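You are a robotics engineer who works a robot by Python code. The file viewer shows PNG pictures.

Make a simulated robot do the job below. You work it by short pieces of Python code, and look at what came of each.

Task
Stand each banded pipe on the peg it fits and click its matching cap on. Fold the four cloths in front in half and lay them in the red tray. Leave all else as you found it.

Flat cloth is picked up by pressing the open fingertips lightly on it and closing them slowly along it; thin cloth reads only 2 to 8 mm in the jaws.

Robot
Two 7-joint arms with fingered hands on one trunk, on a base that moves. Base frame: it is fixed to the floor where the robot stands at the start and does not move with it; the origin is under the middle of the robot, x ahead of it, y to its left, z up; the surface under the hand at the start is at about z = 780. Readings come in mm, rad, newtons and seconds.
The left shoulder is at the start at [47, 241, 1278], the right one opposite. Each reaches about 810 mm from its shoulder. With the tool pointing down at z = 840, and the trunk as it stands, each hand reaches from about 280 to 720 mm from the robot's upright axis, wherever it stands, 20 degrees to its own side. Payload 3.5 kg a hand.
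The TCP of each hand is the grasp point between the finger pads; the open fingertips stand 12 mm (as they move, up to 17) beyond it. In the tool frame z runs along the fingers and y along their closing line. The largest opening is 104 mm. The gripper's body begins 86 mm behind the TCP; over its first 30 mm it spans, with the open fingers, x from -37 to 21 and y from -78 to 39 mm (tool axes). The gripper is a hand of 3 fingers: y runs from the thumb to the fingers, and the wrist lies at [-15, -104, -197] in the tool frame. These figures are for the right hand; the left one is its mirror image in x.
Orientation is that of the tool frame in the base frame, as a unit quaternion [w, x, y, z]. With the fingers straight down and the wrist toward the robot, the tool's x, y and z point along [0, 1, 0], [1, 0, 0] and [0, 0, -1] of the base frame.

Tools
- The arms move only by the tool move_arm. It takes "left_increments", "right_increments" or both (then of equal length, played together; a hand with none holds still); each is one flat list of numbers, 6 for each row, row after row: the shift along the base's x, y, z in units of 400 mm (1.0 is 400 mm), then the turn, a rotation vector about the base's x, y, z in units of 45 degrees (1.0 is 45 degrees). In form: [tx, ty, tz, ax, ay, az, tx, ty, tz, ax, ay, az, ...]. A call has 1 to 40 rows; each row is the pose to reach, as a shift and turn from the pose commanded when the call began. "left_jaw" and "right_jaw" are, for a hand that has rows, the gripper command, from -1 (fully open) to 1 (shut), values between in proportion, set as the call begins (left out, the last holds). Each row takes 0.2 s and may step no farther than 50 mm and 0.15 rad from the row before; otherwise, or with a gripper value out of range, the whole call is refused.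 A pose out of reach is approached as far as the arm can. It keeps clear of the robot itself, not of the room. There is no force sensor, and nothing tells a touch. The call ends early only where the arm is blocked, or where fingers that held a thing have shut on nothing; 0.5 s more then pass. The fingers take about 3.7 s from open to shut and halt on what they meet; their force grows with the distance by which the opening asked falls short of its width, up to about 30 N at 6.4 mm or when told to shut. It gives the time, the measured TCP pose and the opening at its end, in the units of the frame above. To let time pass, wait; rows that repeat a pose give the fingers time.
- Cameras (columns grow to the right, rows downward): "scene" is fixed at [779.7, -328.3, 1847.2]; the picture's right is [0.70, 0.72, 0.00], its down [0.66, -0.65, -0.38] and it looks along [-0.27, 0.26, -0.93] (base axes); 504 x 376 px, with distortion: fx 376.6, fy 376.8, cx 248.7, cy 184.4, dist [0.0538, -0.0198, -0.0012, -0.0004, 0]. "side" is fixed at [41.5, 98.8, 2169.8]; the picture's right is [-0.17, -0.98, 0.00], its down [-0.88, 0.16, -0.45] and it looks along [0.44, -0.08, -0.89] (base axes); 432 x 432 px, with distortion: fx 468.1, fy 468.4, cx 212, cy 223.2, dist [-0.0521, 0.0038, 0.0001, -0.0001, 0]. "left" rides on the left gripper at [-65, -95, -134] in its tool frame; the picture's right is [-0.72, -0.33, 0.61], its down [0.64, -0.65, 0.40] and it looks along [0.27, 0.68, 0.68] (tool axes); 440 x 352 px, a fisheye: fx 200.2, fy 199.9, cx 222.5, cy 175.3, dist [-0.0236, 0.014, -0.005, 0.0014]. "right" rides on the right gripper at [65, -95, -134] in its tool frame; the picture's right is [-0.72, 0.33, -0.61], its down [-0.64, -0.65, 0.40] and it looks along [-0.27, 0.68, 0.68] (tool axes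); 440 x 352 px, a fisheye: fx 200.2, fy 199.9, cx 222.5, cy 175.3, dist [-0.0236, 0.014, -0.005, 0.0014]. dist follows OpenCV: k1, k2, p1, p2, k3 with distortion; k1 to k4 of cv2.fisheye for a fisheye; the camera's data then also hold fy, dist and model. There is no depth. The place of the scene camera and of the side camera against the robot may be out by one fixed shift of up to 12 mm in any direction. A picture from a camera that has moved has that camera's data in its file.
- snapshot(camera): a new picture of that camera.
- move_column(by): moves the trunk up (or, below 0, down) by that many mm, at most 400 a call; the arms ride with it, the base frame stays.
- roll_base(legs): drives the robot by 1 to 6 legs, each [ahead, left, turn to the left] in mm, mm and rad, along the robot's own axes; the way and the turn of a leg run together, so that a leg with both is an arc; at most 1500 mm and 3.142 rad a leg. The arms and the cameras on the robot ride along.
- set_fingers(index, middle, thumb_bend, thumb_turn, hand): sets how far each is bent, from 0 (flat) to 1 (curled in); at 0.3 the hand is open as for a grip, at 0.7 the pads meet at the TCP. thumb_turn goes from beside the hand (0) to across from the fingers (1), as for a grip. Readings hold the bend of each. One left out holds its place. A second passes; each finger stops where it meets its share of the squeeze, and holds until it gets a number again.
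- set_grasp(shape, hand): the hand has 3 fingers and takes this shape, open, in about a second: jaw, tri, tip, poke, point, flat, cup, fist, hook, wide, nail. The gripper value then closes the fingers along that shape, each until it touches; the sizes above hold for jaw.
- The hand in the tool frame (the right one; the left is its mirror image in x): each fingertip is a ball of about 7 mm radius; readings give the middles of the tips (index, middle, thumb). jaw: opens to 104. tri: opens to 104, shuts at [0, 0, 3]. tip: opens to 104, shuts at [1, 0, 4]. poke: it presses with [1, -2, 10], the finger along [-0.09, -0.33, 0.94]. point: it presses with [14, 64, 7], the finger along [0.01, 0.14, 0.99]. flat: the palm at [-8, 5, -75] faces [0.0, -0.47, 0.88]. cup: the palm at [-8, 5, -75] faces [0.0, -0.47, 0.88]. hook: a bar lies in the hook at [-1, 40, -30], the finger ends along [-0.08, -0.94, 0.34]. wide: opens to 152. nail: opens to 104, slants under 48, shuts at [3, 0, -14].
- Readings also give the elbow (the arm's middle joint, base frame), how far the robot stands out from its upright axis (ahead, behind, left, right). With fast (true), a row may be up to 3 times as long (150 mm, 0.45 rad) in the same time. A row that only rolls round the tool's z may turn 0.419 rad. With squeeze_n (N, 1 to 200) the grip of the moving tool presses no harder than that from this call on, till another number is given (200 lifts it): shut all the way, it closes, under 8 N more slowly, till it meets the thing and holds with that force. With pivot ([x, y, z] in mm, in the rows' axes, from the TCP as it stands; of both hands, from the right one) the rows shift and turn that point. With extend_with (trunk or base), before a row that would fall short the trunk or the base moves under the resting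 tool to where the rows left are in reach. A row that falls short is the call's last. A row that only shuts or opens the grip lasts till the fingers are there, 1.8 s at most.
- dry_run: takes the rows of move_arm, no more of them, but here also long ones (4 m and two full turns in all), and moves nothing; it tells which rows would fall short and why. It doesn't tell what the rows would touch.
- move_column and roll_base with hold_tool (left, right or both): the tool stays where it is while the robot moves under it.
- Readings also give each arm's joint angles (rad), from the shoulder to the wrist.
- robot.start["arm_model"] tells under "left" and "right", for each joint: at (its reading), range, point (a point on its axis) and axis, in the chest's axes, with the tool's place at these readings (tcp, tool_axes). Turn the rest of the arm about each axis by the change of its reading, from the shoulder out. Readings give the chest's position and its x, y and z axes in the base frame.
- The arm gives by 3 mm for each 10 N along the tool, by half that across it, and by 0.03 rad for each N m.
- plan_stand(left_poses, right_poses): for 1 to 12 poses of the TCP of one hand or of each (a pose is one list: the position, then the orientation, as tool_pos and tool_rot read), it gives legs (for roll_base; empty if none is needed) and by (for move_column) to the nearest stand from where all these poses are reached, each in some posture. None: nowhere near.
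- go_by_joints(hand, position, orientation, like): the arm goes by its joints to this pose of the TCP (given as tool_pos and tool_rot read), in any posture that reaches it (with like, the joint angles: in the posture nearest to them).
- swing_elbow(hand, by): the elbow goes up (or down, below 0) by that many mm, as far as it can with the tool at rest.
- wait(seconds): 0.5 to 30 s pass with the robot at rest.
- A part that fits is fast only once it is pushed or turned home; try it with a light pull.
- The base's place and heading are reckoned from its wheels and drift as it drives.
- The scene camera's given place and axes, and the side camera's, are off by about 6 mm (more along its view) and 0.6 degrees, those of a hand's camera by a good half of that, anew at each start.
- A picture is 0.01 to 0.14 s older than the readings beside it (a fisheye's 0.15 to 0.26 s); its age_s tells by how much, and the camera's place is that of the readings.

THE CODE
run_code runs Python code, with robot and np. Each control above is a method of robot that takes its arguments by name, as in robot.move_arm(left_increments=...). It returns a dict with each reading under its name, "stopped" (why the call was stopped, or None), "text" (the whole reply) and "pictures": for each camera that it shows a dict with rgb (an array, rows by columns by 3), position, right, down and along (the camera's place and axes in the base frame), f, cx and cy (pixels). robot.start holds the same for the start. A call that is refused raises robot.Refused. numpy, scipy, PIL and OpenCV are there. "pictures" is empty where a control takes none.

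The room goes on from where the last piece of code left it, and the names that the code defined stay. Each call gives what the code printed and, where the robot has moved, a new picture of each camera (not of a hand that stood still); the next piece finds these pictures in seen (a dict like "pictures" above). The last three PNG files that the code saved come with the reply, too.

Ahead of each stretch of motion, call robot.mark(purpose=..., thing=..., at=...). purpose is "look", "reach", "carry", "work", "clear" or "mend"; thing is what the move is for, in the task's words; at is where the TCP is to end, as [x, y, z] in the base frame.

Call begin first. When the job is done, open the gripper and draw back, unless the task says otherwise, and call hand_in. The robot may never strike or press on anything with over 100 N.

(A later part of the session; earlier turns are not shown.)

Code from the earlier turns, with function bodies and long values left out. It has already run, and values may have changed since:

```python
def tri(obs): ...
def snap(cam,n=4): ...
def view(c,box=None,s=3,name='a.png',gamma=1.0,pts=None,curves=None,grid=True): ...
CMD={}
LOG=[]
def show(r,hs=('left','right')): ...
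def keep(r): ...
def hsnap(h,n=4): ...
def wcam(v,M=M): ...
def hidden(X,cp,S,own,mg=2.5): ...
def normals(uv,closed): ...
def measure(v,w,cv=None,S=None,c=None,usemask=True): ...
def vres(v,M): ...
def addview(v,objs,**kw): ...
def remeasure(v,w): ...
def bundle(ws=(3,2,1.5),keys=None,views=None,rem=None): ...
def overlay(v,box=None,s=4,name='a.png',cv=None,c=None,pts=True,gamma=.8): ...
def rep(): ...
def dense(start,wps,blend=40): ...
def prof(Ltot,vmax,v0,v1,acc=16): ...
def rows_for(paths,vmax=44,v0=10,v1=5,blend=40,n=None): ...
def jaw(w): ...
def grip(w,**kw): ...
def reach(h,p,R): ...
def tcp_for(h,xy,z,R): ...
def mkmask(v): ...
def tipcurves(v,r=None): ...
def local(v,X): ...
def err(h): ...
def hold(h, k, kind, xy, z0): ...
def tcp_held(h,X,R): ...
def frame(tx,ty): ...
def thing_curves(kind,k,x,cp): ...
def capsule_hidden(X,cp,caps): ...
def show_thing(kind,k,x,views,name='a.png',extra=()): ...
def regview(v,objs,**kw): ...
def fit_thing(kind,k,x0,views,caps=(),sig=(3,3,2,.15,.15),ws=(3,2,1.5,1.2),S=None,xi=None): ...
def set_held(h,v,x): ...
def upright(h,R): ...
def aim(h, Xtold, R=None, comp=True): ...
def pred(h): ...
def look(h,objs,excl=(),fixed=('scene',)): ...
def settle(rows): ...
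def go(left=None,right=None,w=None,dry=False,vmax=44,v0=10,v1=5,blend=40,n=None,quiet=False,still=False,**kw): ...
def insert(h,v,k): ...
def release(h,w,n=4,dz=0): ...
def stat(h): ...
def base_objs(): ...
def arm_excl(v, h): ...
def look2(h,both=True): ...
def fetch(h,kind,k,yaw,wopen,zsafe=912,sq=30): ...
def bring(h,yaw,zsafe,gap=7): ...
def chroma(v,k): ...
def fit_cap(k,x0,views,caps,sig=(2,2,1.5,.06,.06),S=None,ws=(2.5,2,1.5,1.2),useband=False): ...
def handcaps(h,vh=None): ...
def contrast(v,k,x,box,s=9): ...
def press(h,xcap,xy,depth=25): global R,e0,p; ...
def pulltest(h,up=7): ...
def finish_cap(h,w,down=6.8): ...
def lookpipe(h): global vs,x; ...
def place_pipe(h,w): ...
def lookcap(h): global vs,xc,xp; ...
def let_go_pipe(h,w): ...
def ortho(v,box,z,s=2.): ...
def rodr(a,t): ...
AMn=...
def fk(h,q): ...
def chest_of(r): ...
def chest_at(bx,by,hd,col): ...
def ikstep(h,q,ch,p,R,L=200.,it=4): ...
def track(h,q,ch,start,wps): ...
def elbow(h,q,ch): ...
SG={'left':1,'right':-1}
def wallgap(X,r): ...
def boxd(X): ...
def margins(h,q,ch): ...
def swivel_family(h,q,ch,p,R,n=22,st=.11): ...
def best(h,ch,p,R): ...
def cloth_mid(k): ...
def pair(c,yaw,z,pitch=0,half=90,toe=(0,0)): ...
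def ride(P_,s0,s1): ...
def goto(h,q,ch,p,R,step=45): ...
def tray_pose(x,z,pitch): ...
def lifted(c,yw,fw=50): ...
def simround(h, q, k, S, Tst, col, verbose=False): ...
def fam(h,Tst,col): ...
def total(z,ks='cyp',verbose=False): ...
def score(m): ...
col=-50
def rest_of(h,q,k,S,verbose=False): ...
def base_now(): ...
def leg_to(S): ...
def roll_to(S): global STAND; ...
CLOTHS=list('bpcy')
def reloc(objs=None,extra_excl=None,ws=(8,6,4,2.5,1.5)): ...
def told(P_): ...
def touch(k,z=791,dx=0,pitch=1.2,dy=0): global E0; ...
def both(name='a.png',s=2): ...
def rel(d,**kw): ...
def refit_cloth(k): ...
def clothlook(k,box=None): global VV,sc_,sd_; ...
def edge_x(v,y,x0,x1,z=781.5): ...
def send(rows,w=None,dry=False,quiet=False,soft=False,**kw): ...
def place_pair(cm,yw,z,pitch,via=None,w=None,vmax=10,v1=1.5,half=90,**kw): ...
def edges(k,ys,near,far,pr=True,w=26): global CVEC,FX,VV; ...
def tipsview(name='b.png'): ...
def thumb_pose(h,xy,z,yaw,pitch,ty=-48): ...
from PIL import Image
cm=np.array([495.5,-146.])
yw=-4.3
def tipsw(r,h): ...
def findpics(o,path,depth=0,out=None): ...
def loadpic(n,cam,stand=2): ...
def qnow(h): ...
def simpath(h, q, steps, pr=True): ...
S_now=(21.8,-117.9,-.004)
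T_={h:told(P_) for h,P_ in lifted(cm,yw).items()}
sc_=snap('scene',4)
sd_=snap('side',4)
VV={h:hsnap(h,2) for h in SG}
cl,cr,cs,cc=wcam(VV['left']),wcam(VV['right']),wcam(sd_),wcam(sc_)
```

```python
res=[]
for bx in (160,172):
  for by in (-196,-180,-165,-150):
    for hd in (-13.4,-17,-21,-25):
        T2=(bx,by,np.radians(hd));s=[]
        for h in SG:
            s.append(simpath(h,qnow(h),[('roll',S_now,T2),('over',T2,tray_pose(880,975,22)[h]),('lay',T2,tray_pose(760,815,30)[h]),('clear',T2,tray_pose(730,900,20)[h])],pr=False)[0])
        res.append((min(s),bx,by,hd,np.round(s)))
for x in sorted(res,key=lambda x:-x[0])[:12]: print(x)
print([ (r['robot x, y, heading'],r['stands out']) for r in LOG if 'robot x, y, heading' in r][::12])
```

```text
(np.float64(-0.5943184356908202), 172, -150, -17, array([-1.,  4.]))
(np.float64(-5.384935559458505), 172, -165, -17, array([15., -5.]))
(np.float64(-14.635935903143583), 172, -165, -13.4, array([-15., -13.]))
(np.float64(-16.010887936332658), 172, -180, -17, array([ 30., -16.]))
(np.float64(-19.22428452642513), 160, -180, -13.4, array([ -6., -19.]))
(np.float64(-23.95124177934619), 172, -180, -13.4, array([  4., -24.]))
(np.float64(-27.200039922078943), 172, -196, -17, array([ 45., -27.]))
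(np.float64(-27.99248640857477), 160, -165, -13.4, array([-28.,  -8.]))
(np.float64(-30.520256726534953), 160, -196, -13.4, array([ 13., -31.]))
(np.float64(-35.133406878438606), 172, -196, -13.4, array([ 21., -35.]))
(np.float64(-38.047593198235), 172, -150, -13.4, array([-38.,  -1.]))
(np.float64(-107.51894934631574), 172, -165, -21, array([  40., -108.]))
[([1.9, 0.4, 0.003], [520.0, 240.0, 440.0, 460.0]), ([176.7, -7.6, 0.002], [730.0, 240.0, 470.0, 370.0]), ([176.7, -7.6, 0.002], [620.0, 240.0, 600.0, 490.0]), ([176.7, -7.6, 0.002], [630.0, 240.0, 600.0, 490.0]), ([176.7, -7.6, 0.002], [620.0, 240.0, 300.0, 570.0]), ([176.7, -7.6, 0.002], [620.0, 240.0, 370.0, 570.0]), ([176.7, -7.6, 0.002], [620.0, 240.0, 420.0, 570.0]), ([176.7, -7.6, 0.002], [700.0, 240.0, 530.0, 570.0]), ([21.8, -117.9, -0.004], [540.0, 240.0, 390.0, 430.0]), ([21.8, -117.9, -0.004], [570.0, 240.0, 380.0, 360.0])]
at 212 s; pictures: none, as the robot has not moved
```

```python
print(AMn['right']['rg'].T)
T2=(172,-185,np.radians(-16))
for h in SG: simpath(h,qnow(h),[('roll',S_now,T2),('over',T2,tray_pose(880,975,22)[h]),('lay',T2,tray_pose(760,815,30)[h]),('clear',T2,tray_pose(730,900,20)[h])])
```

```text
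[[-1.15 -0.4  -2.57  0.03 -2.86 -2.01 -3.  ]
 [ 2.97  2.57  2.57  2.51  2.86  2.01  3.  ]]
   l roll 103 {'wall': 376.81, 'body': 165.5, 'joint': 0.38, 'q2': 0.35, 'q4': 1.79, 'ez': 236.5}
   l over 31 {'wall': 242.92, 'body': 142.78, 'joint': 0.41, 'q2': 0.0, 'q4': 0.95, 'ez': 270.5}
   l lay 29 {'wall': 242.95, 'body': 94.49, 'joint': 0.4, 'q2': -0.0, 'q4': 1.07, 'ez': 172.17}
   l clear 40 {'wall': 242.95, 'body': 106.39, 'joint': 0.44, 'q2': 0.04, 'q4': 1.24, 'ez': 176.88}
   r roll 12 {'wall': 16.85, 'body': 133.8, 'joint': 0.17, 'q2': 0.23, 'q4': 1.93, 'ez': 161.6}
   r over 6 {'wall': 11.25, 'body': 149.48, 'joint': 0.52, 'q2': 0.23, 'q4': 1.66, 'ez': 181.19}
   r lay 8 {'wall': 12.63, 'body': 144.79, 'joint': 0.64, 'q2': 0.23, 'q4': 1.11, 'ez': 170.58}
   r clear -21 {'wall': -16.44, 'body': 159.78, 'joint': 0.78, 'q2': 0.38, 'q4': 1.57, 'ez': 150.14}
at 212 s; pictures: none, as the robot has not moved
```

```python
h='right';ch=chest_at(*S_now,col);t,T,P_,A_=fk(h,qnow(h));p=ch[0]+ch[1]@t;R=ch[1]@T
fam=swivel_family(h,qnow(h),ch,p,R,n=8,st=.07)
for q in sorted(fam,key=lambda q:q[2]):
    e=ch[0]+ch[1]@fk(h,q)[2][3]
    s=[simpath(h,q,[('roll',S_now,T2),('over',T2,tray_pose(880,975,22)[h]),('lay',T2,tray_pose(760,815,30)[h]),('clear',T2,tray_pose(730,900,20)[h])],pr=False)[0] for T2 in [(172,-185,np.radians(-16)),(172,-196,np.radians(-13.4)),(172,-175,np.radians(-16))]]
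    print(q.round(2),e.round(0),np.round(s),round(margins(h,q,ch)['body']))
```

```text
[ 0.97  0.43 -0.89  1.93  0.42 -1.75  1.  ] [ 307. -466. 1056.] [-68. -82. -61.] 162
[ 0.94  0.41 -0.85  1.93  0.39 -1.76  0.97] [ 304. -460. 1048.] [-63. -77. -56.] 160
[ 0.92  0.39 -0.81  1.93  0.36 -1.78  0.94] [ 301. -454. 1042.] [-58. -72. -51.] 157
[ 0.89  0.36 -0.78  1.93  0.33 -1.79  0.9 ] [ 298. -448. 1035.] [-53. -67. -45.] 155
[ 0.86  0.34 -0.74  1.93  0.3  -1.8   0.86] [ 295. -441. 1029.] [-47. -61. -40.] 152
[ 0.84  0.31 -0.71  1.93  0.27 -1.81  0.83] [ 292. -435. 1023.] [-41. -55. -34.] 149
[ 0.82  0.29 -0.67  1.93  0.24 -1.82  0.79] [ 289. -427. 1017.] [-35. -49. -27.] 144
[ 0.79  0.26 -0.64  1.93  0.2  -1.83  0.75] [ 285. -420. 1012.] [-28. -42. -21.] 139
[ 0.77  0.23 -0.61  1.93  0.17 -1.83  0.71] [ 282. -412. 1007.] [-21. -35. -14.] 134
[ 0.75  0.2  -0.58  1.93  0.14 -1.84  0.68] [ 279. -404. 1002.] [-14. -28.  -7.] 129
[ 0.73  0.17 -0.54  1.93  0.1  -1.84  0.64] [ 275. -396.  998.] [ -7. -21.  -0.] 123
[ 0.72  0.14 -0.51  1.93  0.07 -1.85  0.6 ] [ 272. -388.  994.] [  0. -13.   7.] 114
[ 0.7   0.11 -0.49  1.93  0.03 -1.85  0.56] [ 269. -379.  990.] [ 8. -5. 15.] 106
[ 0.68  0.08 -0.46  1.93 -0.   -1.85  0.52] [ 266. -370.  987.] [15.  3. 22.] 98
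[ 0.67  0.05 -0.43  1.93 -0.03 -1.85  0.48] [ 262. -361.  984.] [23. 11. 28.] 89
[ 0.65  0.01 -0.4   1.93 -0.07 -1.85  0.44] [ 259. -352.  982.] [27. 19. 28.] 80
[ 0.64 -0.02 -0.37  1.93 -0.1  -1.84  0.4 ] [ 256. -342.  980.] [24. 25. 25.] 72
at 212 s; pictures: none, as the robot has not moved
```

```python
robot.mark(purpose='carry',thing='cream cloth',at=[760.,-502.,815.])
r=keep(robot.swing_elbow(hand='right',by=-23));show(r);print([l for l in r['text'].split('\n') if 'elbow' in l or 'short' in l])
for T2 in [(172,-185,np.radians(-16)),(172,-175,np.radians(-16)),(172,-175,np.radians(-17))]:
    print(T2,[round(simpath(h,qnow(h),[('roll',S_now,T2),('over',T2,tray_pose(880,975,22)[h]),('lay',T2,tray_pose(760,815,30)[h]),('clear',T2,tray_pose(730,900,20)[h])],pr=False)[0]) for h in SG])
print([err(h) for h in SG])
```

```text
left [553.1 -58.8 974.5] ypr [-4.46 -0.16 -0.01] w 0.0 elb [334.0, 203.0, 1084.0] q [ 1.11  0.35 -1.05  1.79  0.51 -1.62  1.01] tips [[-6.8, 0.8, 4.2], [11.6, 0.8, 4.0], [-0.3, -13.7, 3.9]]
right [ 539.5 -238.1  974.6] ypr [-4.3  -0.01  0.16] w 0.0 elb [262.0, -368.9, 988.0] q [ 0.68  0.08 -0.45  1.93 -0.   -1.85  0.52] tips [[5.2, -3.2, 1.7], [-10.7, -2.0, 3.8], [0.9, -18.6, 2.6]]
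t 213.2 base [21.8, -117.9, -0.004] chest [58.6, -117.0, 1230.7] out [580.0, 240.0, 390.0, 310.0]
['left_elbow: [334.0, 203.0, 1084.0]', 'right_elbow: [262.0, -368.9, 988.0]']
(172, -185, np.float64(-0.2792526803190927)) [29, 16]
(172, -175, np.float64(-0.2792526803190927)) [19, 23]
(172, -175, np.float64(-0.29670597283903605)) [25, 19]
[array([-1.08, -0.32, -0.5 ]), array([-0.92, -0.15, -0.4 ])]
at 213 s; pictures: scene, side
```

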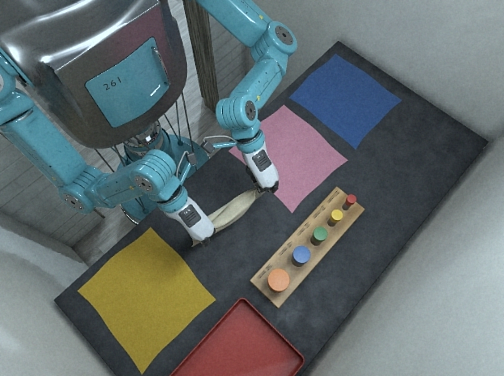

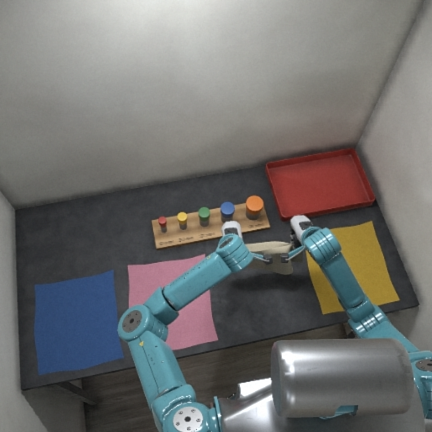

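```python
Tst=(172,-178,np.radians(-16))
r=roll_to(Tst)
V=both()
```

```text
leg [157.66 -38.48  -0.28]
left [ 699.9 -264.3  974.5] ypr [-19.79   0.03  -0.16] w 0.0 elb [557.0, 47.0, 1084.0] q [ 1.11  0.35 -1.05  1.79  0.51 -1.62  1.01] tips [[-6.8, 0.8, 4.2], [11.6, 0.8, 4.0], [-0.3, -13.7, 3.9]]
right [ 639.2 -433.5  974.2] ypr [-19.7  -0.    0. ] w 0.0 elb [337.0, -486.0, 989.0] q [ 0.68  0.08 -0.46  1.93 -0.   -1.85  0.52] tips [[5.2, -3.2, 1.7], [-10.7, -2.0, 3.8], [0.9, -18.6, 2.6]]
t 218.1 base [172.4, -180.3, -0.275] chest [207.8, -189.1, 1230.6] out [580.0, 240.0, 390.0, 310.0]
at 220 s; pictures: scene, right, left, side, a.png
```

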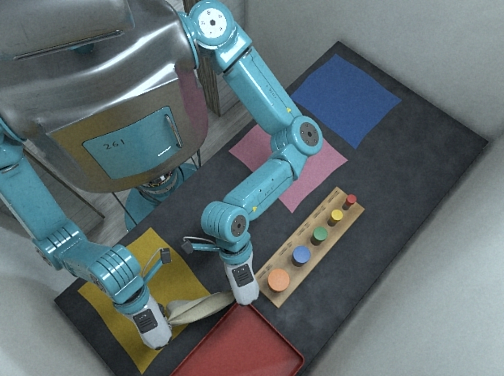

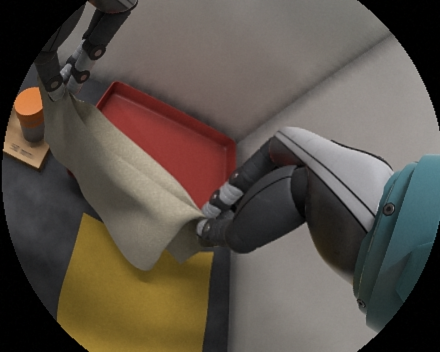

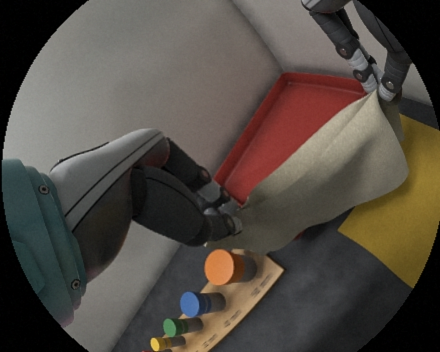

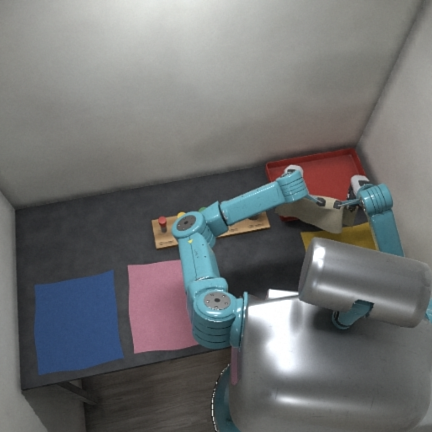

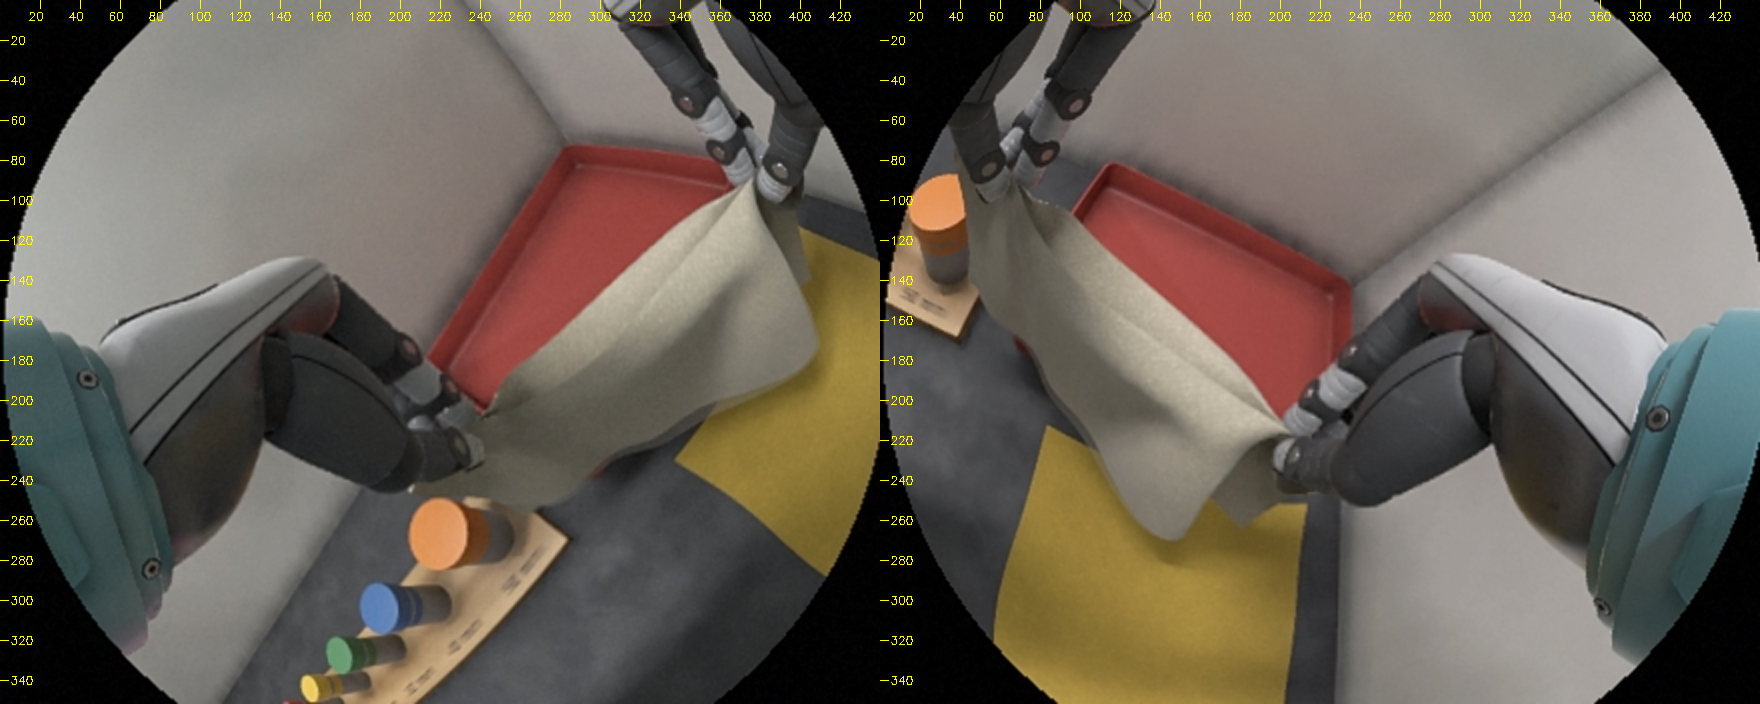

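```python
_arm_excl=arm_excl if '_arm_excl' not in globals() else _arm_excl
def arm_excl(v,h):
    ex=_arm_excl(v,h)
    return [e for i,e in enumerate(ex) if i==0 or (e.max(0)-e.min(0)).max()<700]
def held_excl(v):
    P_=np.array([(195,240),(245,175),(370,80),(415,90),(418,185),(300,250),(250,262)],float)
    if v['cam']=='right': P_=np.array([(35,80),(80,85),(175,160),(215,215),(215,250),(185,270),(140,280),(100,235),(40,160)],float)
    return [P_]
print(CLOTHS);CLOTHS=[k for k in CLOTHS if k!='c']
out=reloc(['board','Ky'],held_excl)
```

```text
['b', 'p', 'c', 'y']
median res px [0.09, 0.11]
median res px [0.06, 0.08]
drift [-2.21  1.84 -3.69] [0.75 0.63 0.  ] [array([-0.1 ,  0.01,  0.15]), array([ 0.  ,  0.19, -0.01])]
at 220 s; pictures: a.png
```

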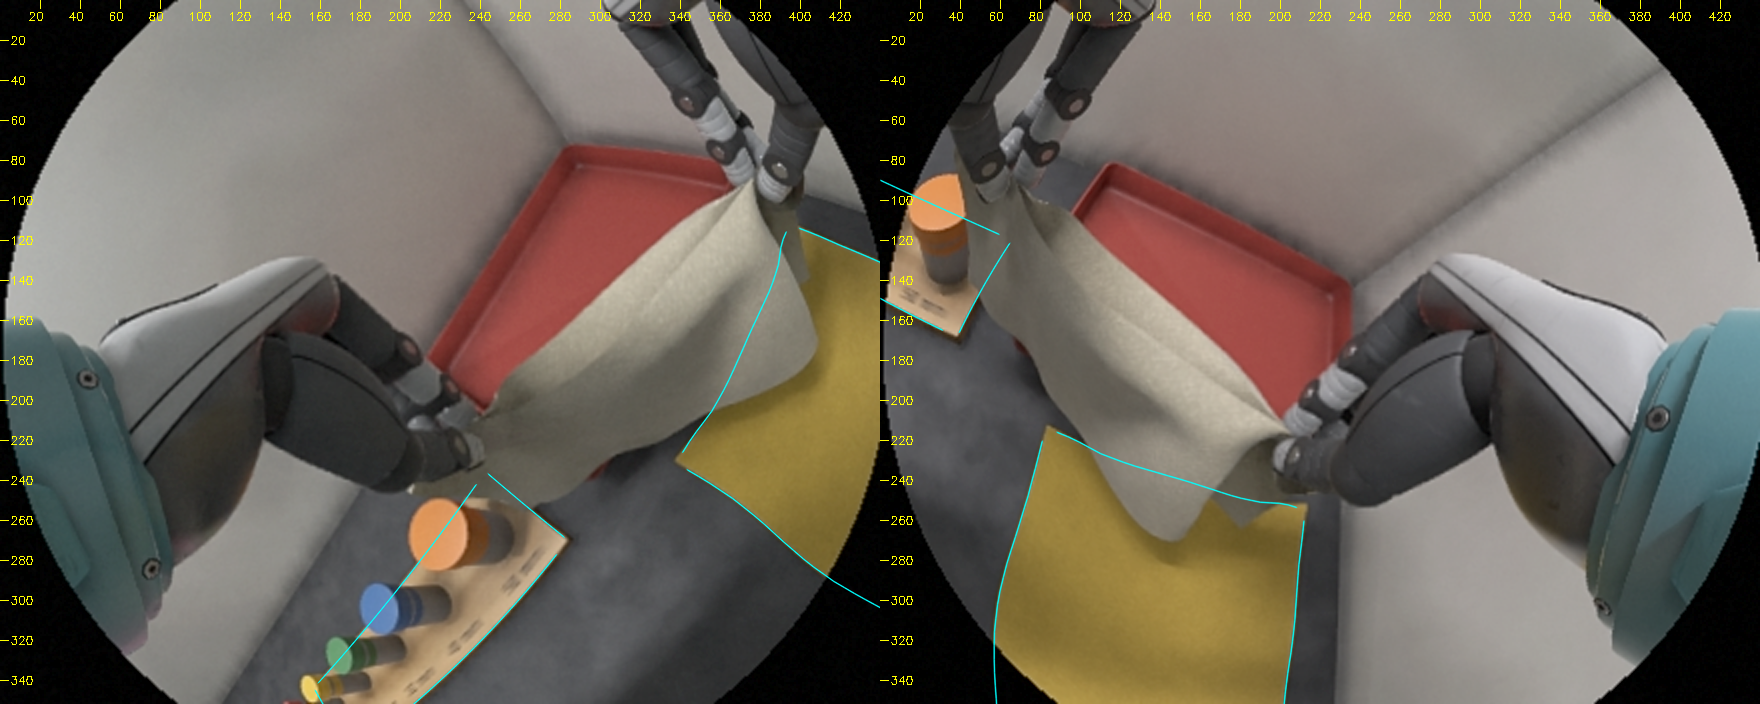

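```python
def pairpath(wps,**kw):
    # wps: list of pair dicts (world)
    return go(**{h:[told(P_[h]) for P_ in wps] for h in SG},**kw)
mid=pair([770,-395],-7,975,10)
robot.mark(purpose='carry',thing='cream cloth',at=[755.,-504.,808.])
r=pairpath([mid,tray_pose(862,965,20),tray_pose(868,930,20)],vmax=26,v0=8,v1=4,blend=25)
V=both()
```

```text
left [ 868.1 -321.1  930. ] ypr [ 2.64 20.12 -0.06] w 0.0 elb [549.0, -83.0, 1123.0] q [ 1.3  -0.06 -1.36  0.76  0.15 -1.14  1.42] tips [[-6.8, 0.8, 4.2], [11.6, 0.8, 4.0], [-0.3, -13.7, 3.9]]
right [ 875.4 -501.2  930.3] ypr [ 2.5  20.12 -0.2 ] w 0.0 elb [434.0, -496.0, 1113.0] q [ 1.21  0.03 -0.53  0.51  0.63 -0.56 -0.18] tips [[5.2, -3.2, 1.7], [-10.7, -2.0, 3.8], [0.8, -16.7, 4.1]]
t 222.9 base [169.2, -176.9, -0.271] chest [208.0, -189.0, 1230.2] out [800.0, 240.0, 300.0, 300.0]
  err left [ 0.16 -0.08  0.  ] [-0.05 -0.12  0.21]
  err right [-0.11 -0.34  0.3 ] [-0.18 -0.13  0.03]
at 224 s; pictures: scene, right, left, side, a.png
```

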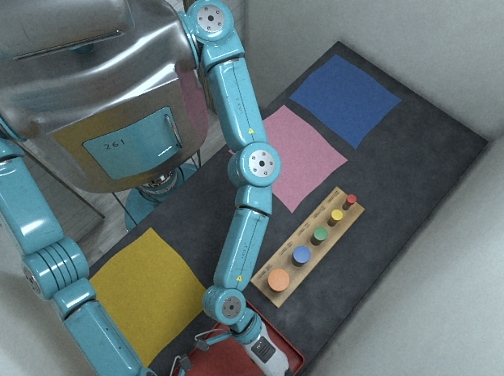

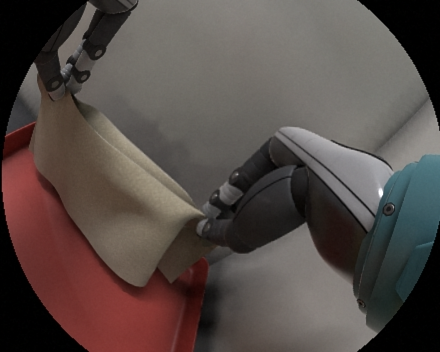

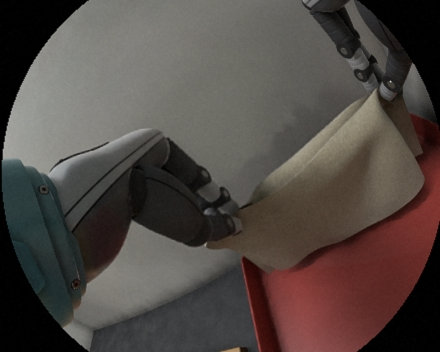

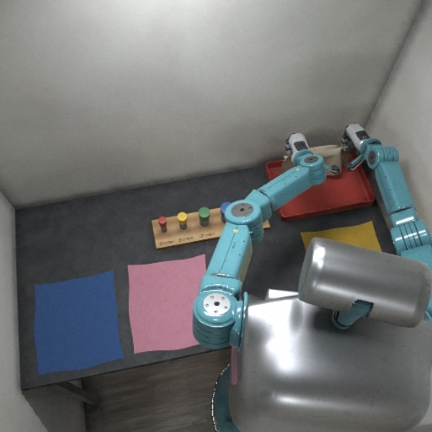

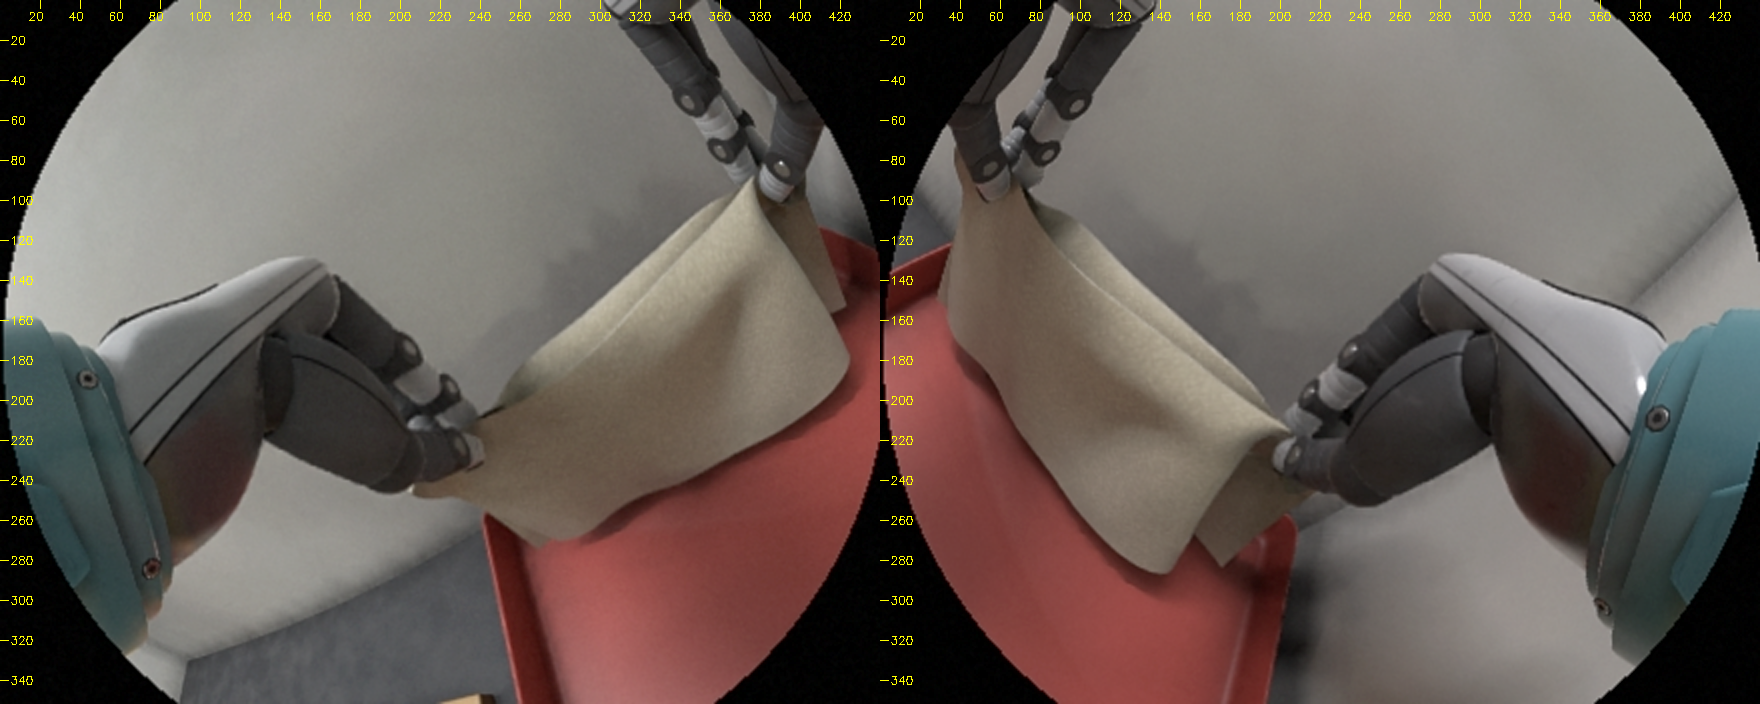

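```python
cl,cr=wcam(V['left']),wcam(V['right'])
print('Rcorner',tri([(cl,(422,154)),(cr,(170,283))]),'flute',tri([(cl,(422,186)),(cr,(140,287))]),'Lcorner',tri([(cl,(268,273)),(cr,(29,149))]))
sc_=snap('scene',2);sc_.update(cam='scene',stand=0);sd_=snap('side',2);sd_.update(cam='side',stand=0)
Image.fromarray(np.hstack([view(sc_,(160,280,330,376),6,None,.8),view(sd_,(255,115,385,211),6,None,.8)])).save('a.png')
```

```text
Rcorner [ 860.71 -538.02  804.73] flute [ 837.2  -507.9   791.62] Lcorner [ 865.19 -281.59  806.21]
at 224 s; pictures: a.png
```

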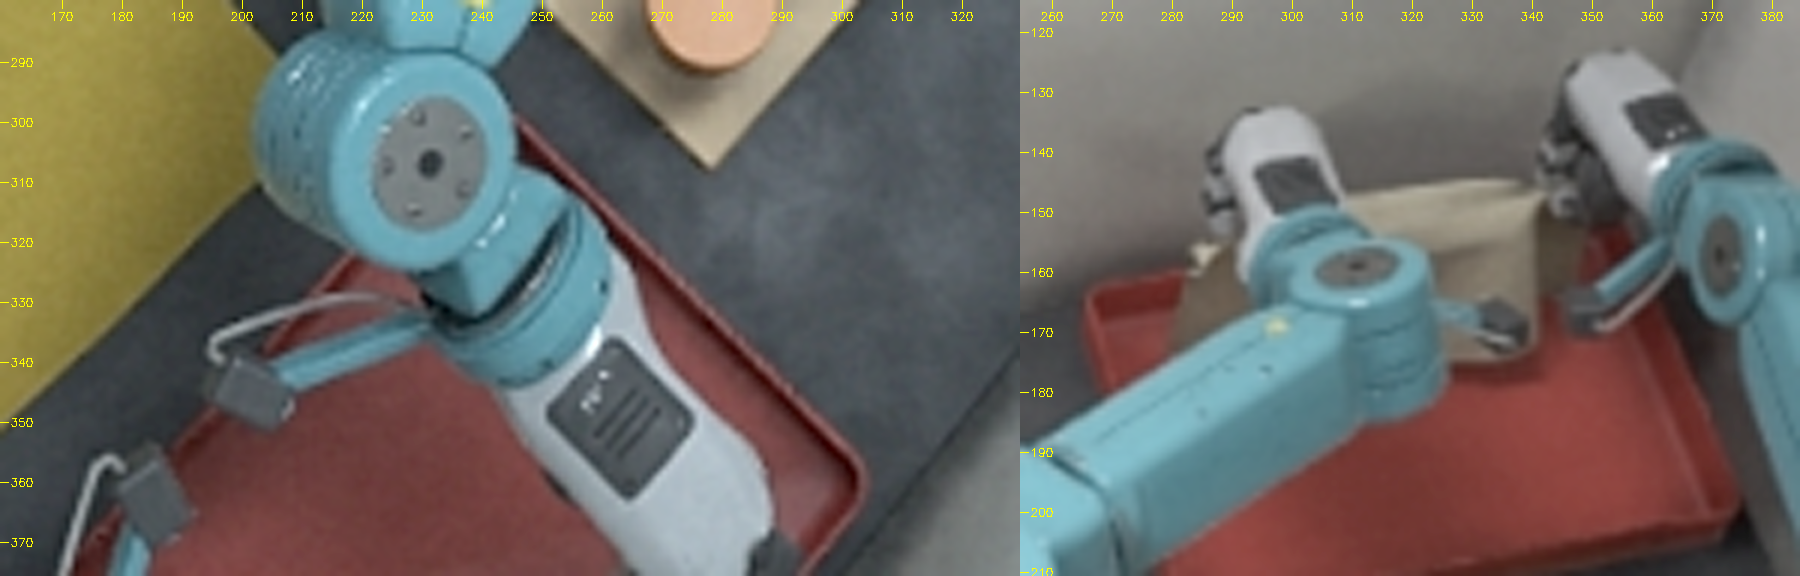

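```python
r=pairpath([tray_pose(858,913,21),tray_pose(785,848,27)],vmax=14,v0=6,v1=5,blend=10)
V=both()
```

```text
left [ 784.8 -324.2  848.6] ypr [ 2.44 26.99 -0.08] w 0.0 elb [527.0, -62.1, 1065.0] q [ 1.1  -0.01 -1.56  1.03 -0.1  -1.32  1.75] tips [[-6.8, 0.8, 4.2], [11.6, 0.8, 4.0], [-0.3, -13.7, 3.9]]
right [ 792.4 -504.4  847.7] ypr [ 2.22 26.99  0.13] w 0.0 elb [332.0, -527.0, 998.0] q [ 0.72  0.22 -0.49  1.1   0.43 -0.47  0.01] tips [[5.2, -3.2, 1.7], [-10.7, -2.0, 3.8], [0.8, -16.7, 4.1]]
t 226.1 base [169.1, -176.9, -0.271] chest [208.0, -189.0, 1230.4] out [720.0, 240.0, 290.0, 360.0]
  err left [-0.15  0.31  0.6 ] [-0.08  0.01 -0.01]
  err right [-0.12 -0.05 -0.3 ] [ 0.12  0.01 -0.13]
at 226 s; pictures: scene, right, left, side, a.png
```

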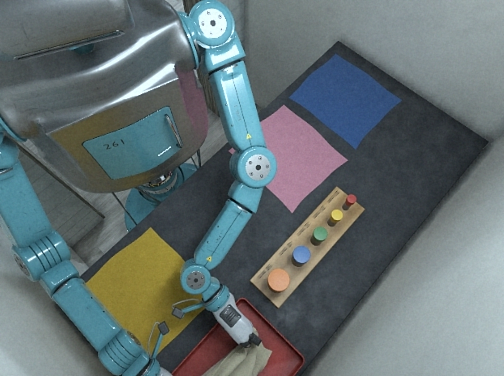

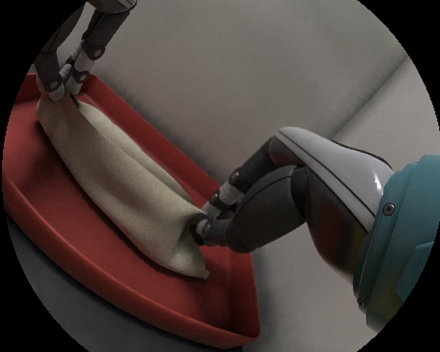

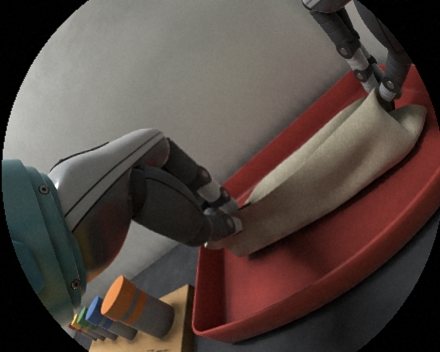

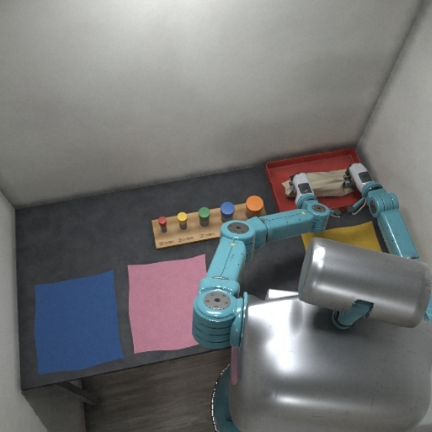

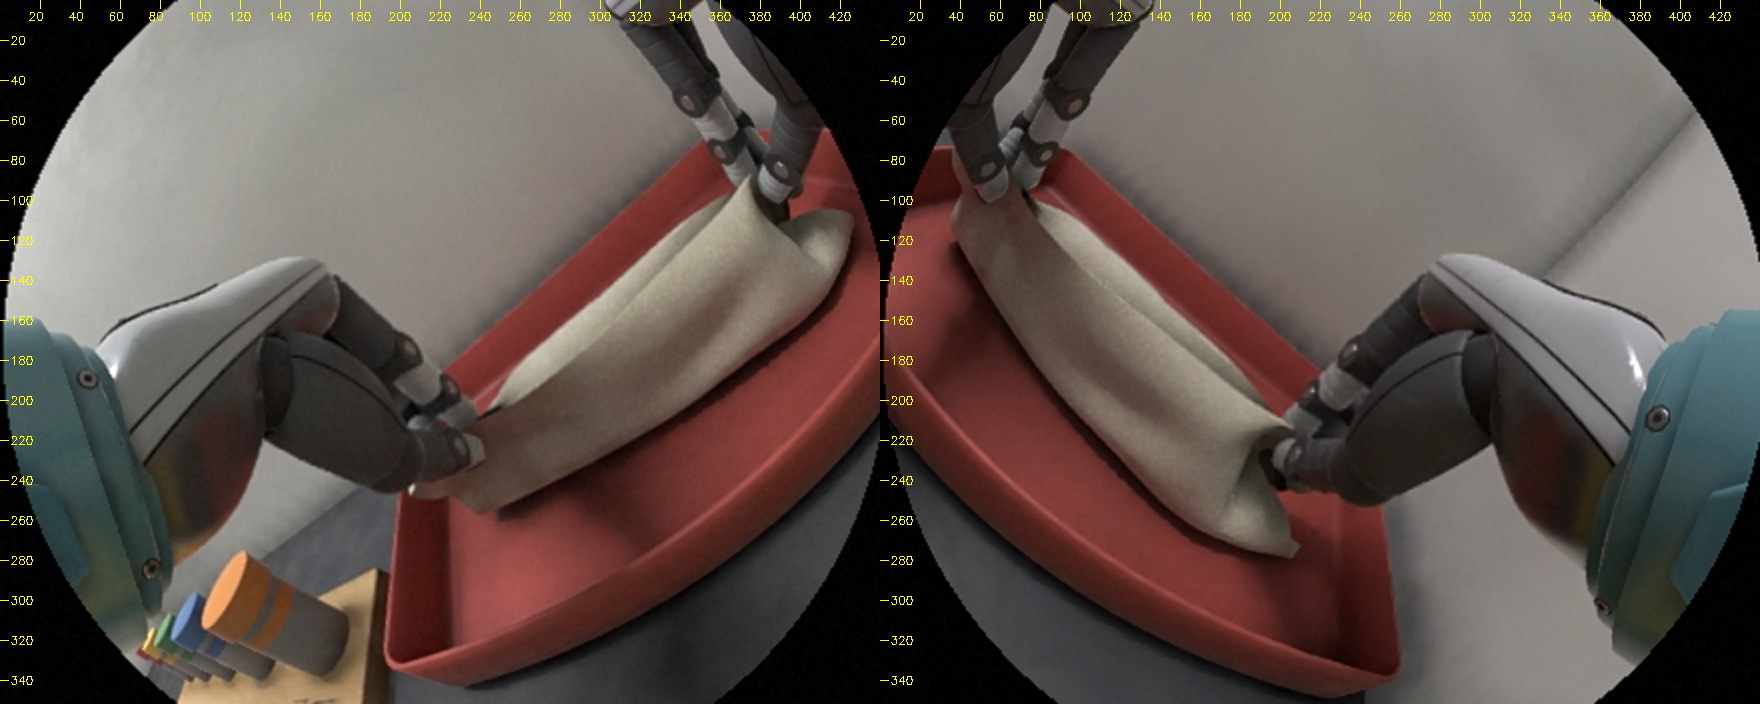

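```python
def traylook(name='a.png',z=790,s=2.6):
    global sc_,sd_
    sc_=snap('scene',3);sc_.update(cam='scene',stand=0);sd_=snap('side',3);sd_.update(cam='side',stand=0)
    Image.fromarray(np.hstack([ortho(v,(680,940,-590,-240),z,s) for v in (sc_,sd_)])).save(name)
traylook()
VV={h:hsnap(h,2) for h in SG}
Image.fromarray(np.hstack([view(VV['left'],(200,60,440,280),3.6,None,.7),view(VV['right'],(5,70,245,290),3.6,None,.7)])).save('b.png')
```

```text
at 226 s; pictures: a.png, b.png
```

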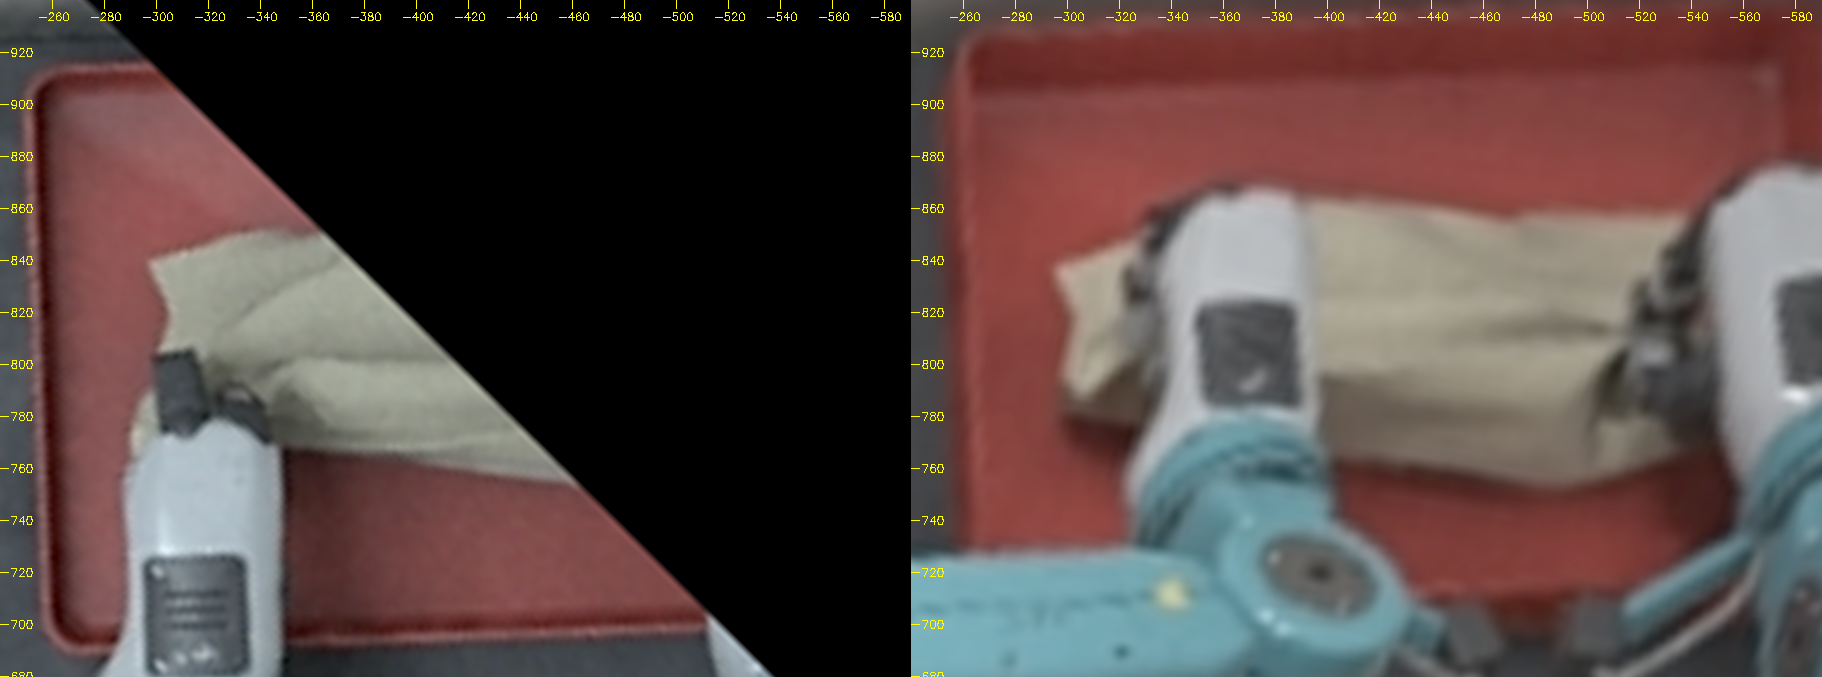

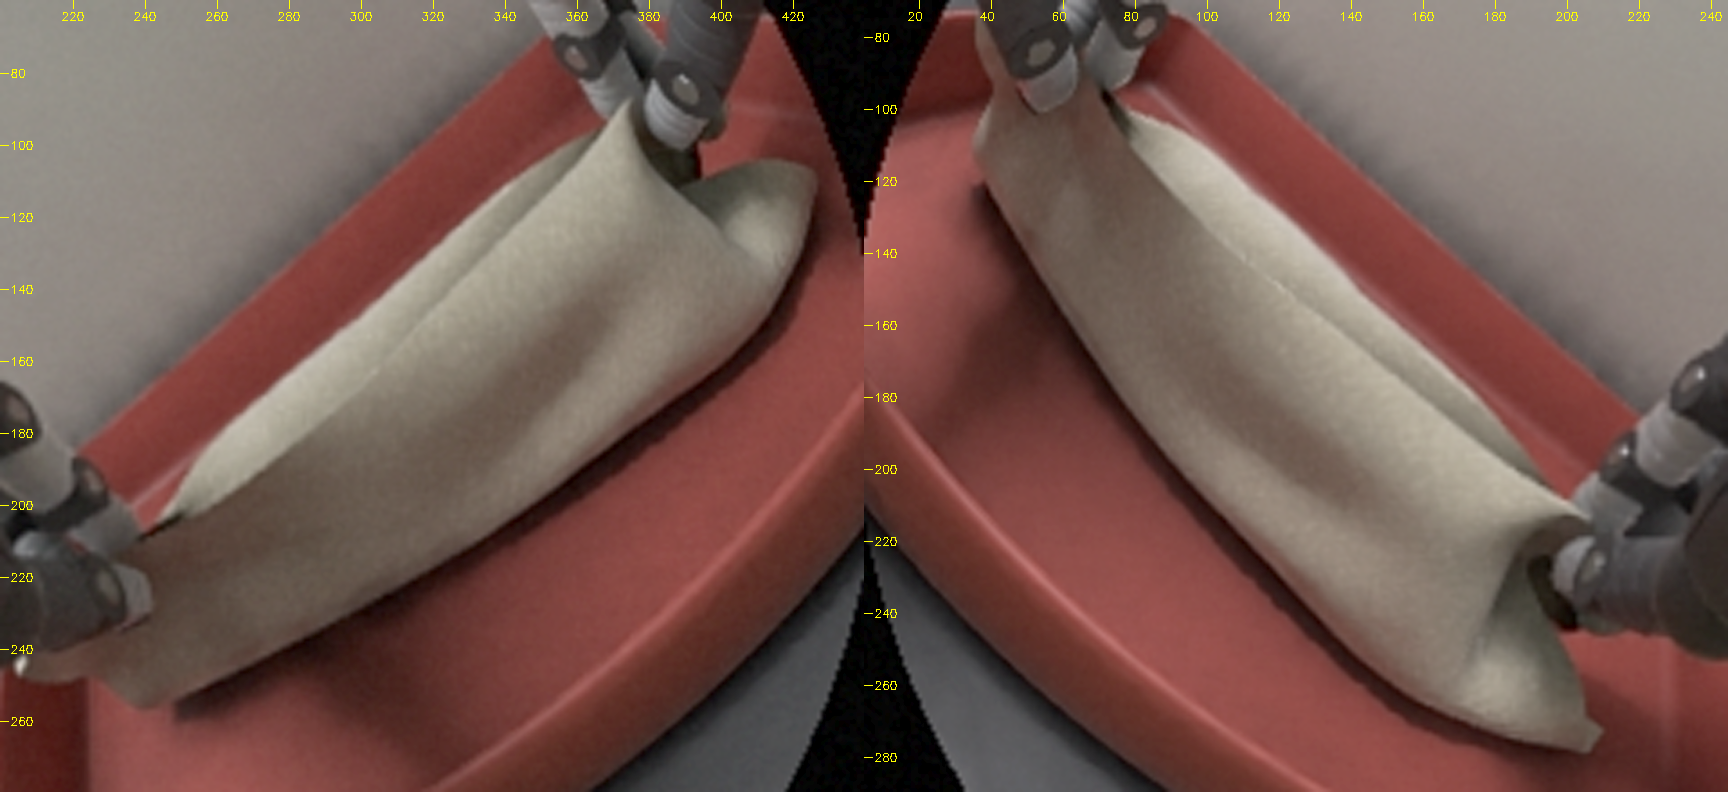

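```python
seen_=set()
for r_ in LOG:
    if 'chest position' in r_:
        k=(round(r_['chest position'][2]/10),round(r_['robot x, y, heading'][0]/10))
        if k not in seen_: seen_.add(k);print(r_['time_s'],r_['chest position'],r_['robot x, y, heading'],r_['chest axes'][2])
Tn=(171,-179,-.273)
for col_ in (-50,-80,-110):
  for x in (850,865):
    for pt in (10,20,30):
        o=[]
        for h in SG:
            q,s,m=goto(h,qnow(h),chest_at(*Tn,col_),*told(tray_pose(760,900,10)[h]))
            q,s2,m2=goto(h,q,chest_at(*Tn,col_),*told(tray_pose(x,803,pt)[h]));o+=[round(s),round(s2),round(q[3],2),round(m2['wall'])]
        print(col_,x,pt,o)
```

```text
2.1 [63.0, -0.0, 1150.2] [1.9, 0.4, 0.003] [0.1761, 0.0, 0.9844]
3.9 [239.5, -9.0, 1150.0] [172.5, -10.6, 0.008] [0.177, 0.0005, 0.9842]
5.5 [239.7, -9.1, 1150.0] [176.7, -7.6, 0.002] [0.1766, 0.0005, 0.9843]
153.2 [215.7, -9.2, 1230.5] [176.7, -7.6, 0.002] [0.1089, 0.0003, 0.994]
155.0 [58.8, -117.0, 1230.5] [22.3, -117.6, -0.004] [0.1082, -0.0006, 0.9941]
218.1 [207.8, -189.1, 1230.6] [172.4, -180.3, -0.275] [0.1048, -0.0294, 0.9941]
-50 850 10 [40, -338, np.float64(0.03), 232, 8, -153, np.float64(1.91), -8]
-50 850 20 [40, -129, np.float64(0.43), 249, 8, -178, np.float64(0.2), 12]
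-50 850 30 [40, -125, np.float64(0.5), 250, 8, -266, np.float64(0.35), 34]
-50 865 10 [40, -206, np.float64(0.03), 235, 8, -1175, np.float64(0.03), -116]
-50 865 20 [40, -176, np.float64(0.3), 253, 8, -275, np.float64(0.23), 10]
-50 865 30 [40, -189, np.float64(0.53), 257, 8, -216, np.float64(0.03), 128]
-80 850 10 [41, -16, np.float64(0.45), 241, -1, -320, np.float64(0.03), 37]
-80 850 20 [41, -1, np.float64(0.62), 241, -1, -117, np.float64(0.37), 31]
-80 850 30 [41, -3, np.float64(0.62), 241, -1, -100, np.float64(0.54), 30]
-80 865 10 [41, -112, np.float64(0.5), 249, -1, -204, np.float64(0.03), 125]
-80 865 20 [41, -22, np.float64(0.41), 241, -1, -288, np.float64(0.04), 33]
-80 865 30 [41, -22, np.float64(0.44), 241, -1, -170, np.float64(0.41), 35]
-110 850 10 [41, 17, np.float64(0.77), 241, -9, 4, np.float64(0.48), 31]
-110 850 20 [41, 25, np.float64(0.87), 241, -9, 5, np.float64(0.75), 10]
-110 850 30 [41, 24, np.float64(0.89), 241, -9, 4, np.float64(0.85), 9]
-110 865 10 [41, 4, np.float64(0.62), 241, -9, -116, np.float64(0.41), 43]
-110 865 20 [41, 16, np.float64(0.76), 241, -9, 3, np.float64(0.55), 8]
-110 865 30 [41, 16, np.float64(0.79), 241, -9, -77, np.float64(0.69), 30]
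at 226 s; pictures: none, as the robot has not moved
```

```python
for i in (93,94):
    r_=LOG[i]
    for h in SG: print(i,h,r_[h+'_joint angles'],r_[h+'_elbow'],r_[h+'_tool_pos'])
def simcol(h,q,S,c0,c1,hold=False,n=8):
    ch=chest_at(*S,c0);t,T,_,_=fk(h,q);p0=ch[0]+ch[1]@t;R0=ch[1]@T;sc=999
    for i in range(1,n+1):
        c=c0+(c1-c0)*i/n;ch=chest_at(*S,c);q,e=ikstep(h,q,ch,p0+[0,0,0 if hold else c-c0],R0,it=3);m=margins(h,q,ch);s=score(m)-(100+e if e>2 else 0)
        if s<sc: sc,w=s,m
    return q,sc,w
for h in SG:
    q,s,m=simcol(h,np.array(LOG[93][h+'_joint angles']),(176.7,-7.6,.002),-130,-50);ch=chest_at(176.7,-7.6,.002,-50);print(h,q.round(2),ch[0]+ch[1]@fk(h,q)[2][3])
for i in (0,1):
    for h in SG: print(i,h,LOG[i][h+'_joint angles'],LOG[i][h+'_elbow'],LOG[i][h+'_tool_pos'])
for h in SG: print(h,robot.start[h+'_joint angles'],robot.start[h+'_elbow'],robot.start[h+'_tool_pos'])
```

```text
93 left [1.567, 0.457, -1.511, 2.096, 0.752, -1.681, 1.609] [538.0, 340.0, 1097.0] [659.2, 49.7, 914.6]
93 right [1.216, 0.634, -1.108, 2.187, 0.627, -1.71, 1.199] [490.0, -407.0, 1026.0] [667.9, -129.2, 915.7]
94 left [1.07, 0.328, -1.042, 2.005, 0.426, -1.869, 1.173] [483.0, 306.0, 1072.0] [659.4, 49.9, 993.6]
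94 right [0.901, 0.454, -0.791, 2.089, 0.436, -1.801, 0.892] [450.0, -363.0, 1046.0] [668.1, -129.4, 994.0]
left [ 1.53  0.45 -1.53  2.    0.76 -1.61  1.56] [ 517.51  339.27 1184.08]
right [ 1.19  0.62 -1.12  2.09  0.64 -1.65  1.16] [ 473.06 -401.81 1113.89]
0 left [0.157, 0.457, -0.084, 2.513, 0.344, -1.852, 0.431] [106.0, 371.0, 874.0] [380.8, 250.5, 844.5]
0 right [0.794, 0.564, -0.695, 2.381, 0.436, -1.939, 0.955] [254.0, -386.0, 943.0] [444.6, -158.2, 906.8]
1 left [0.159, 0.457, -0.082, 2.51, 0.347, -1.854, 0.429] [281.0, 362.9, 874.0] [556.4, 242.9, 843.2]
1 right [0.794, 0.564, -0.696, 2.379, 0.436, -1.939, 0.955] [431.0, -395.0, 943.0] [621.2, -166.2, 905.5]
left [0.152, 0.424, -0.068, 2.51, 0.33, -1.864, 0.394] [97.0, 363.0, 1005.0] [373.6, 250.7, 1005.7]
right [0.995, 0.724, -1.002, 2.244, 0.616, -1.714, 1.157] [249.0, -422.0, 1143.0] [444.9, -158.4, 1035.8]
at 226 s; pictures: none, as the robot has not moved
```

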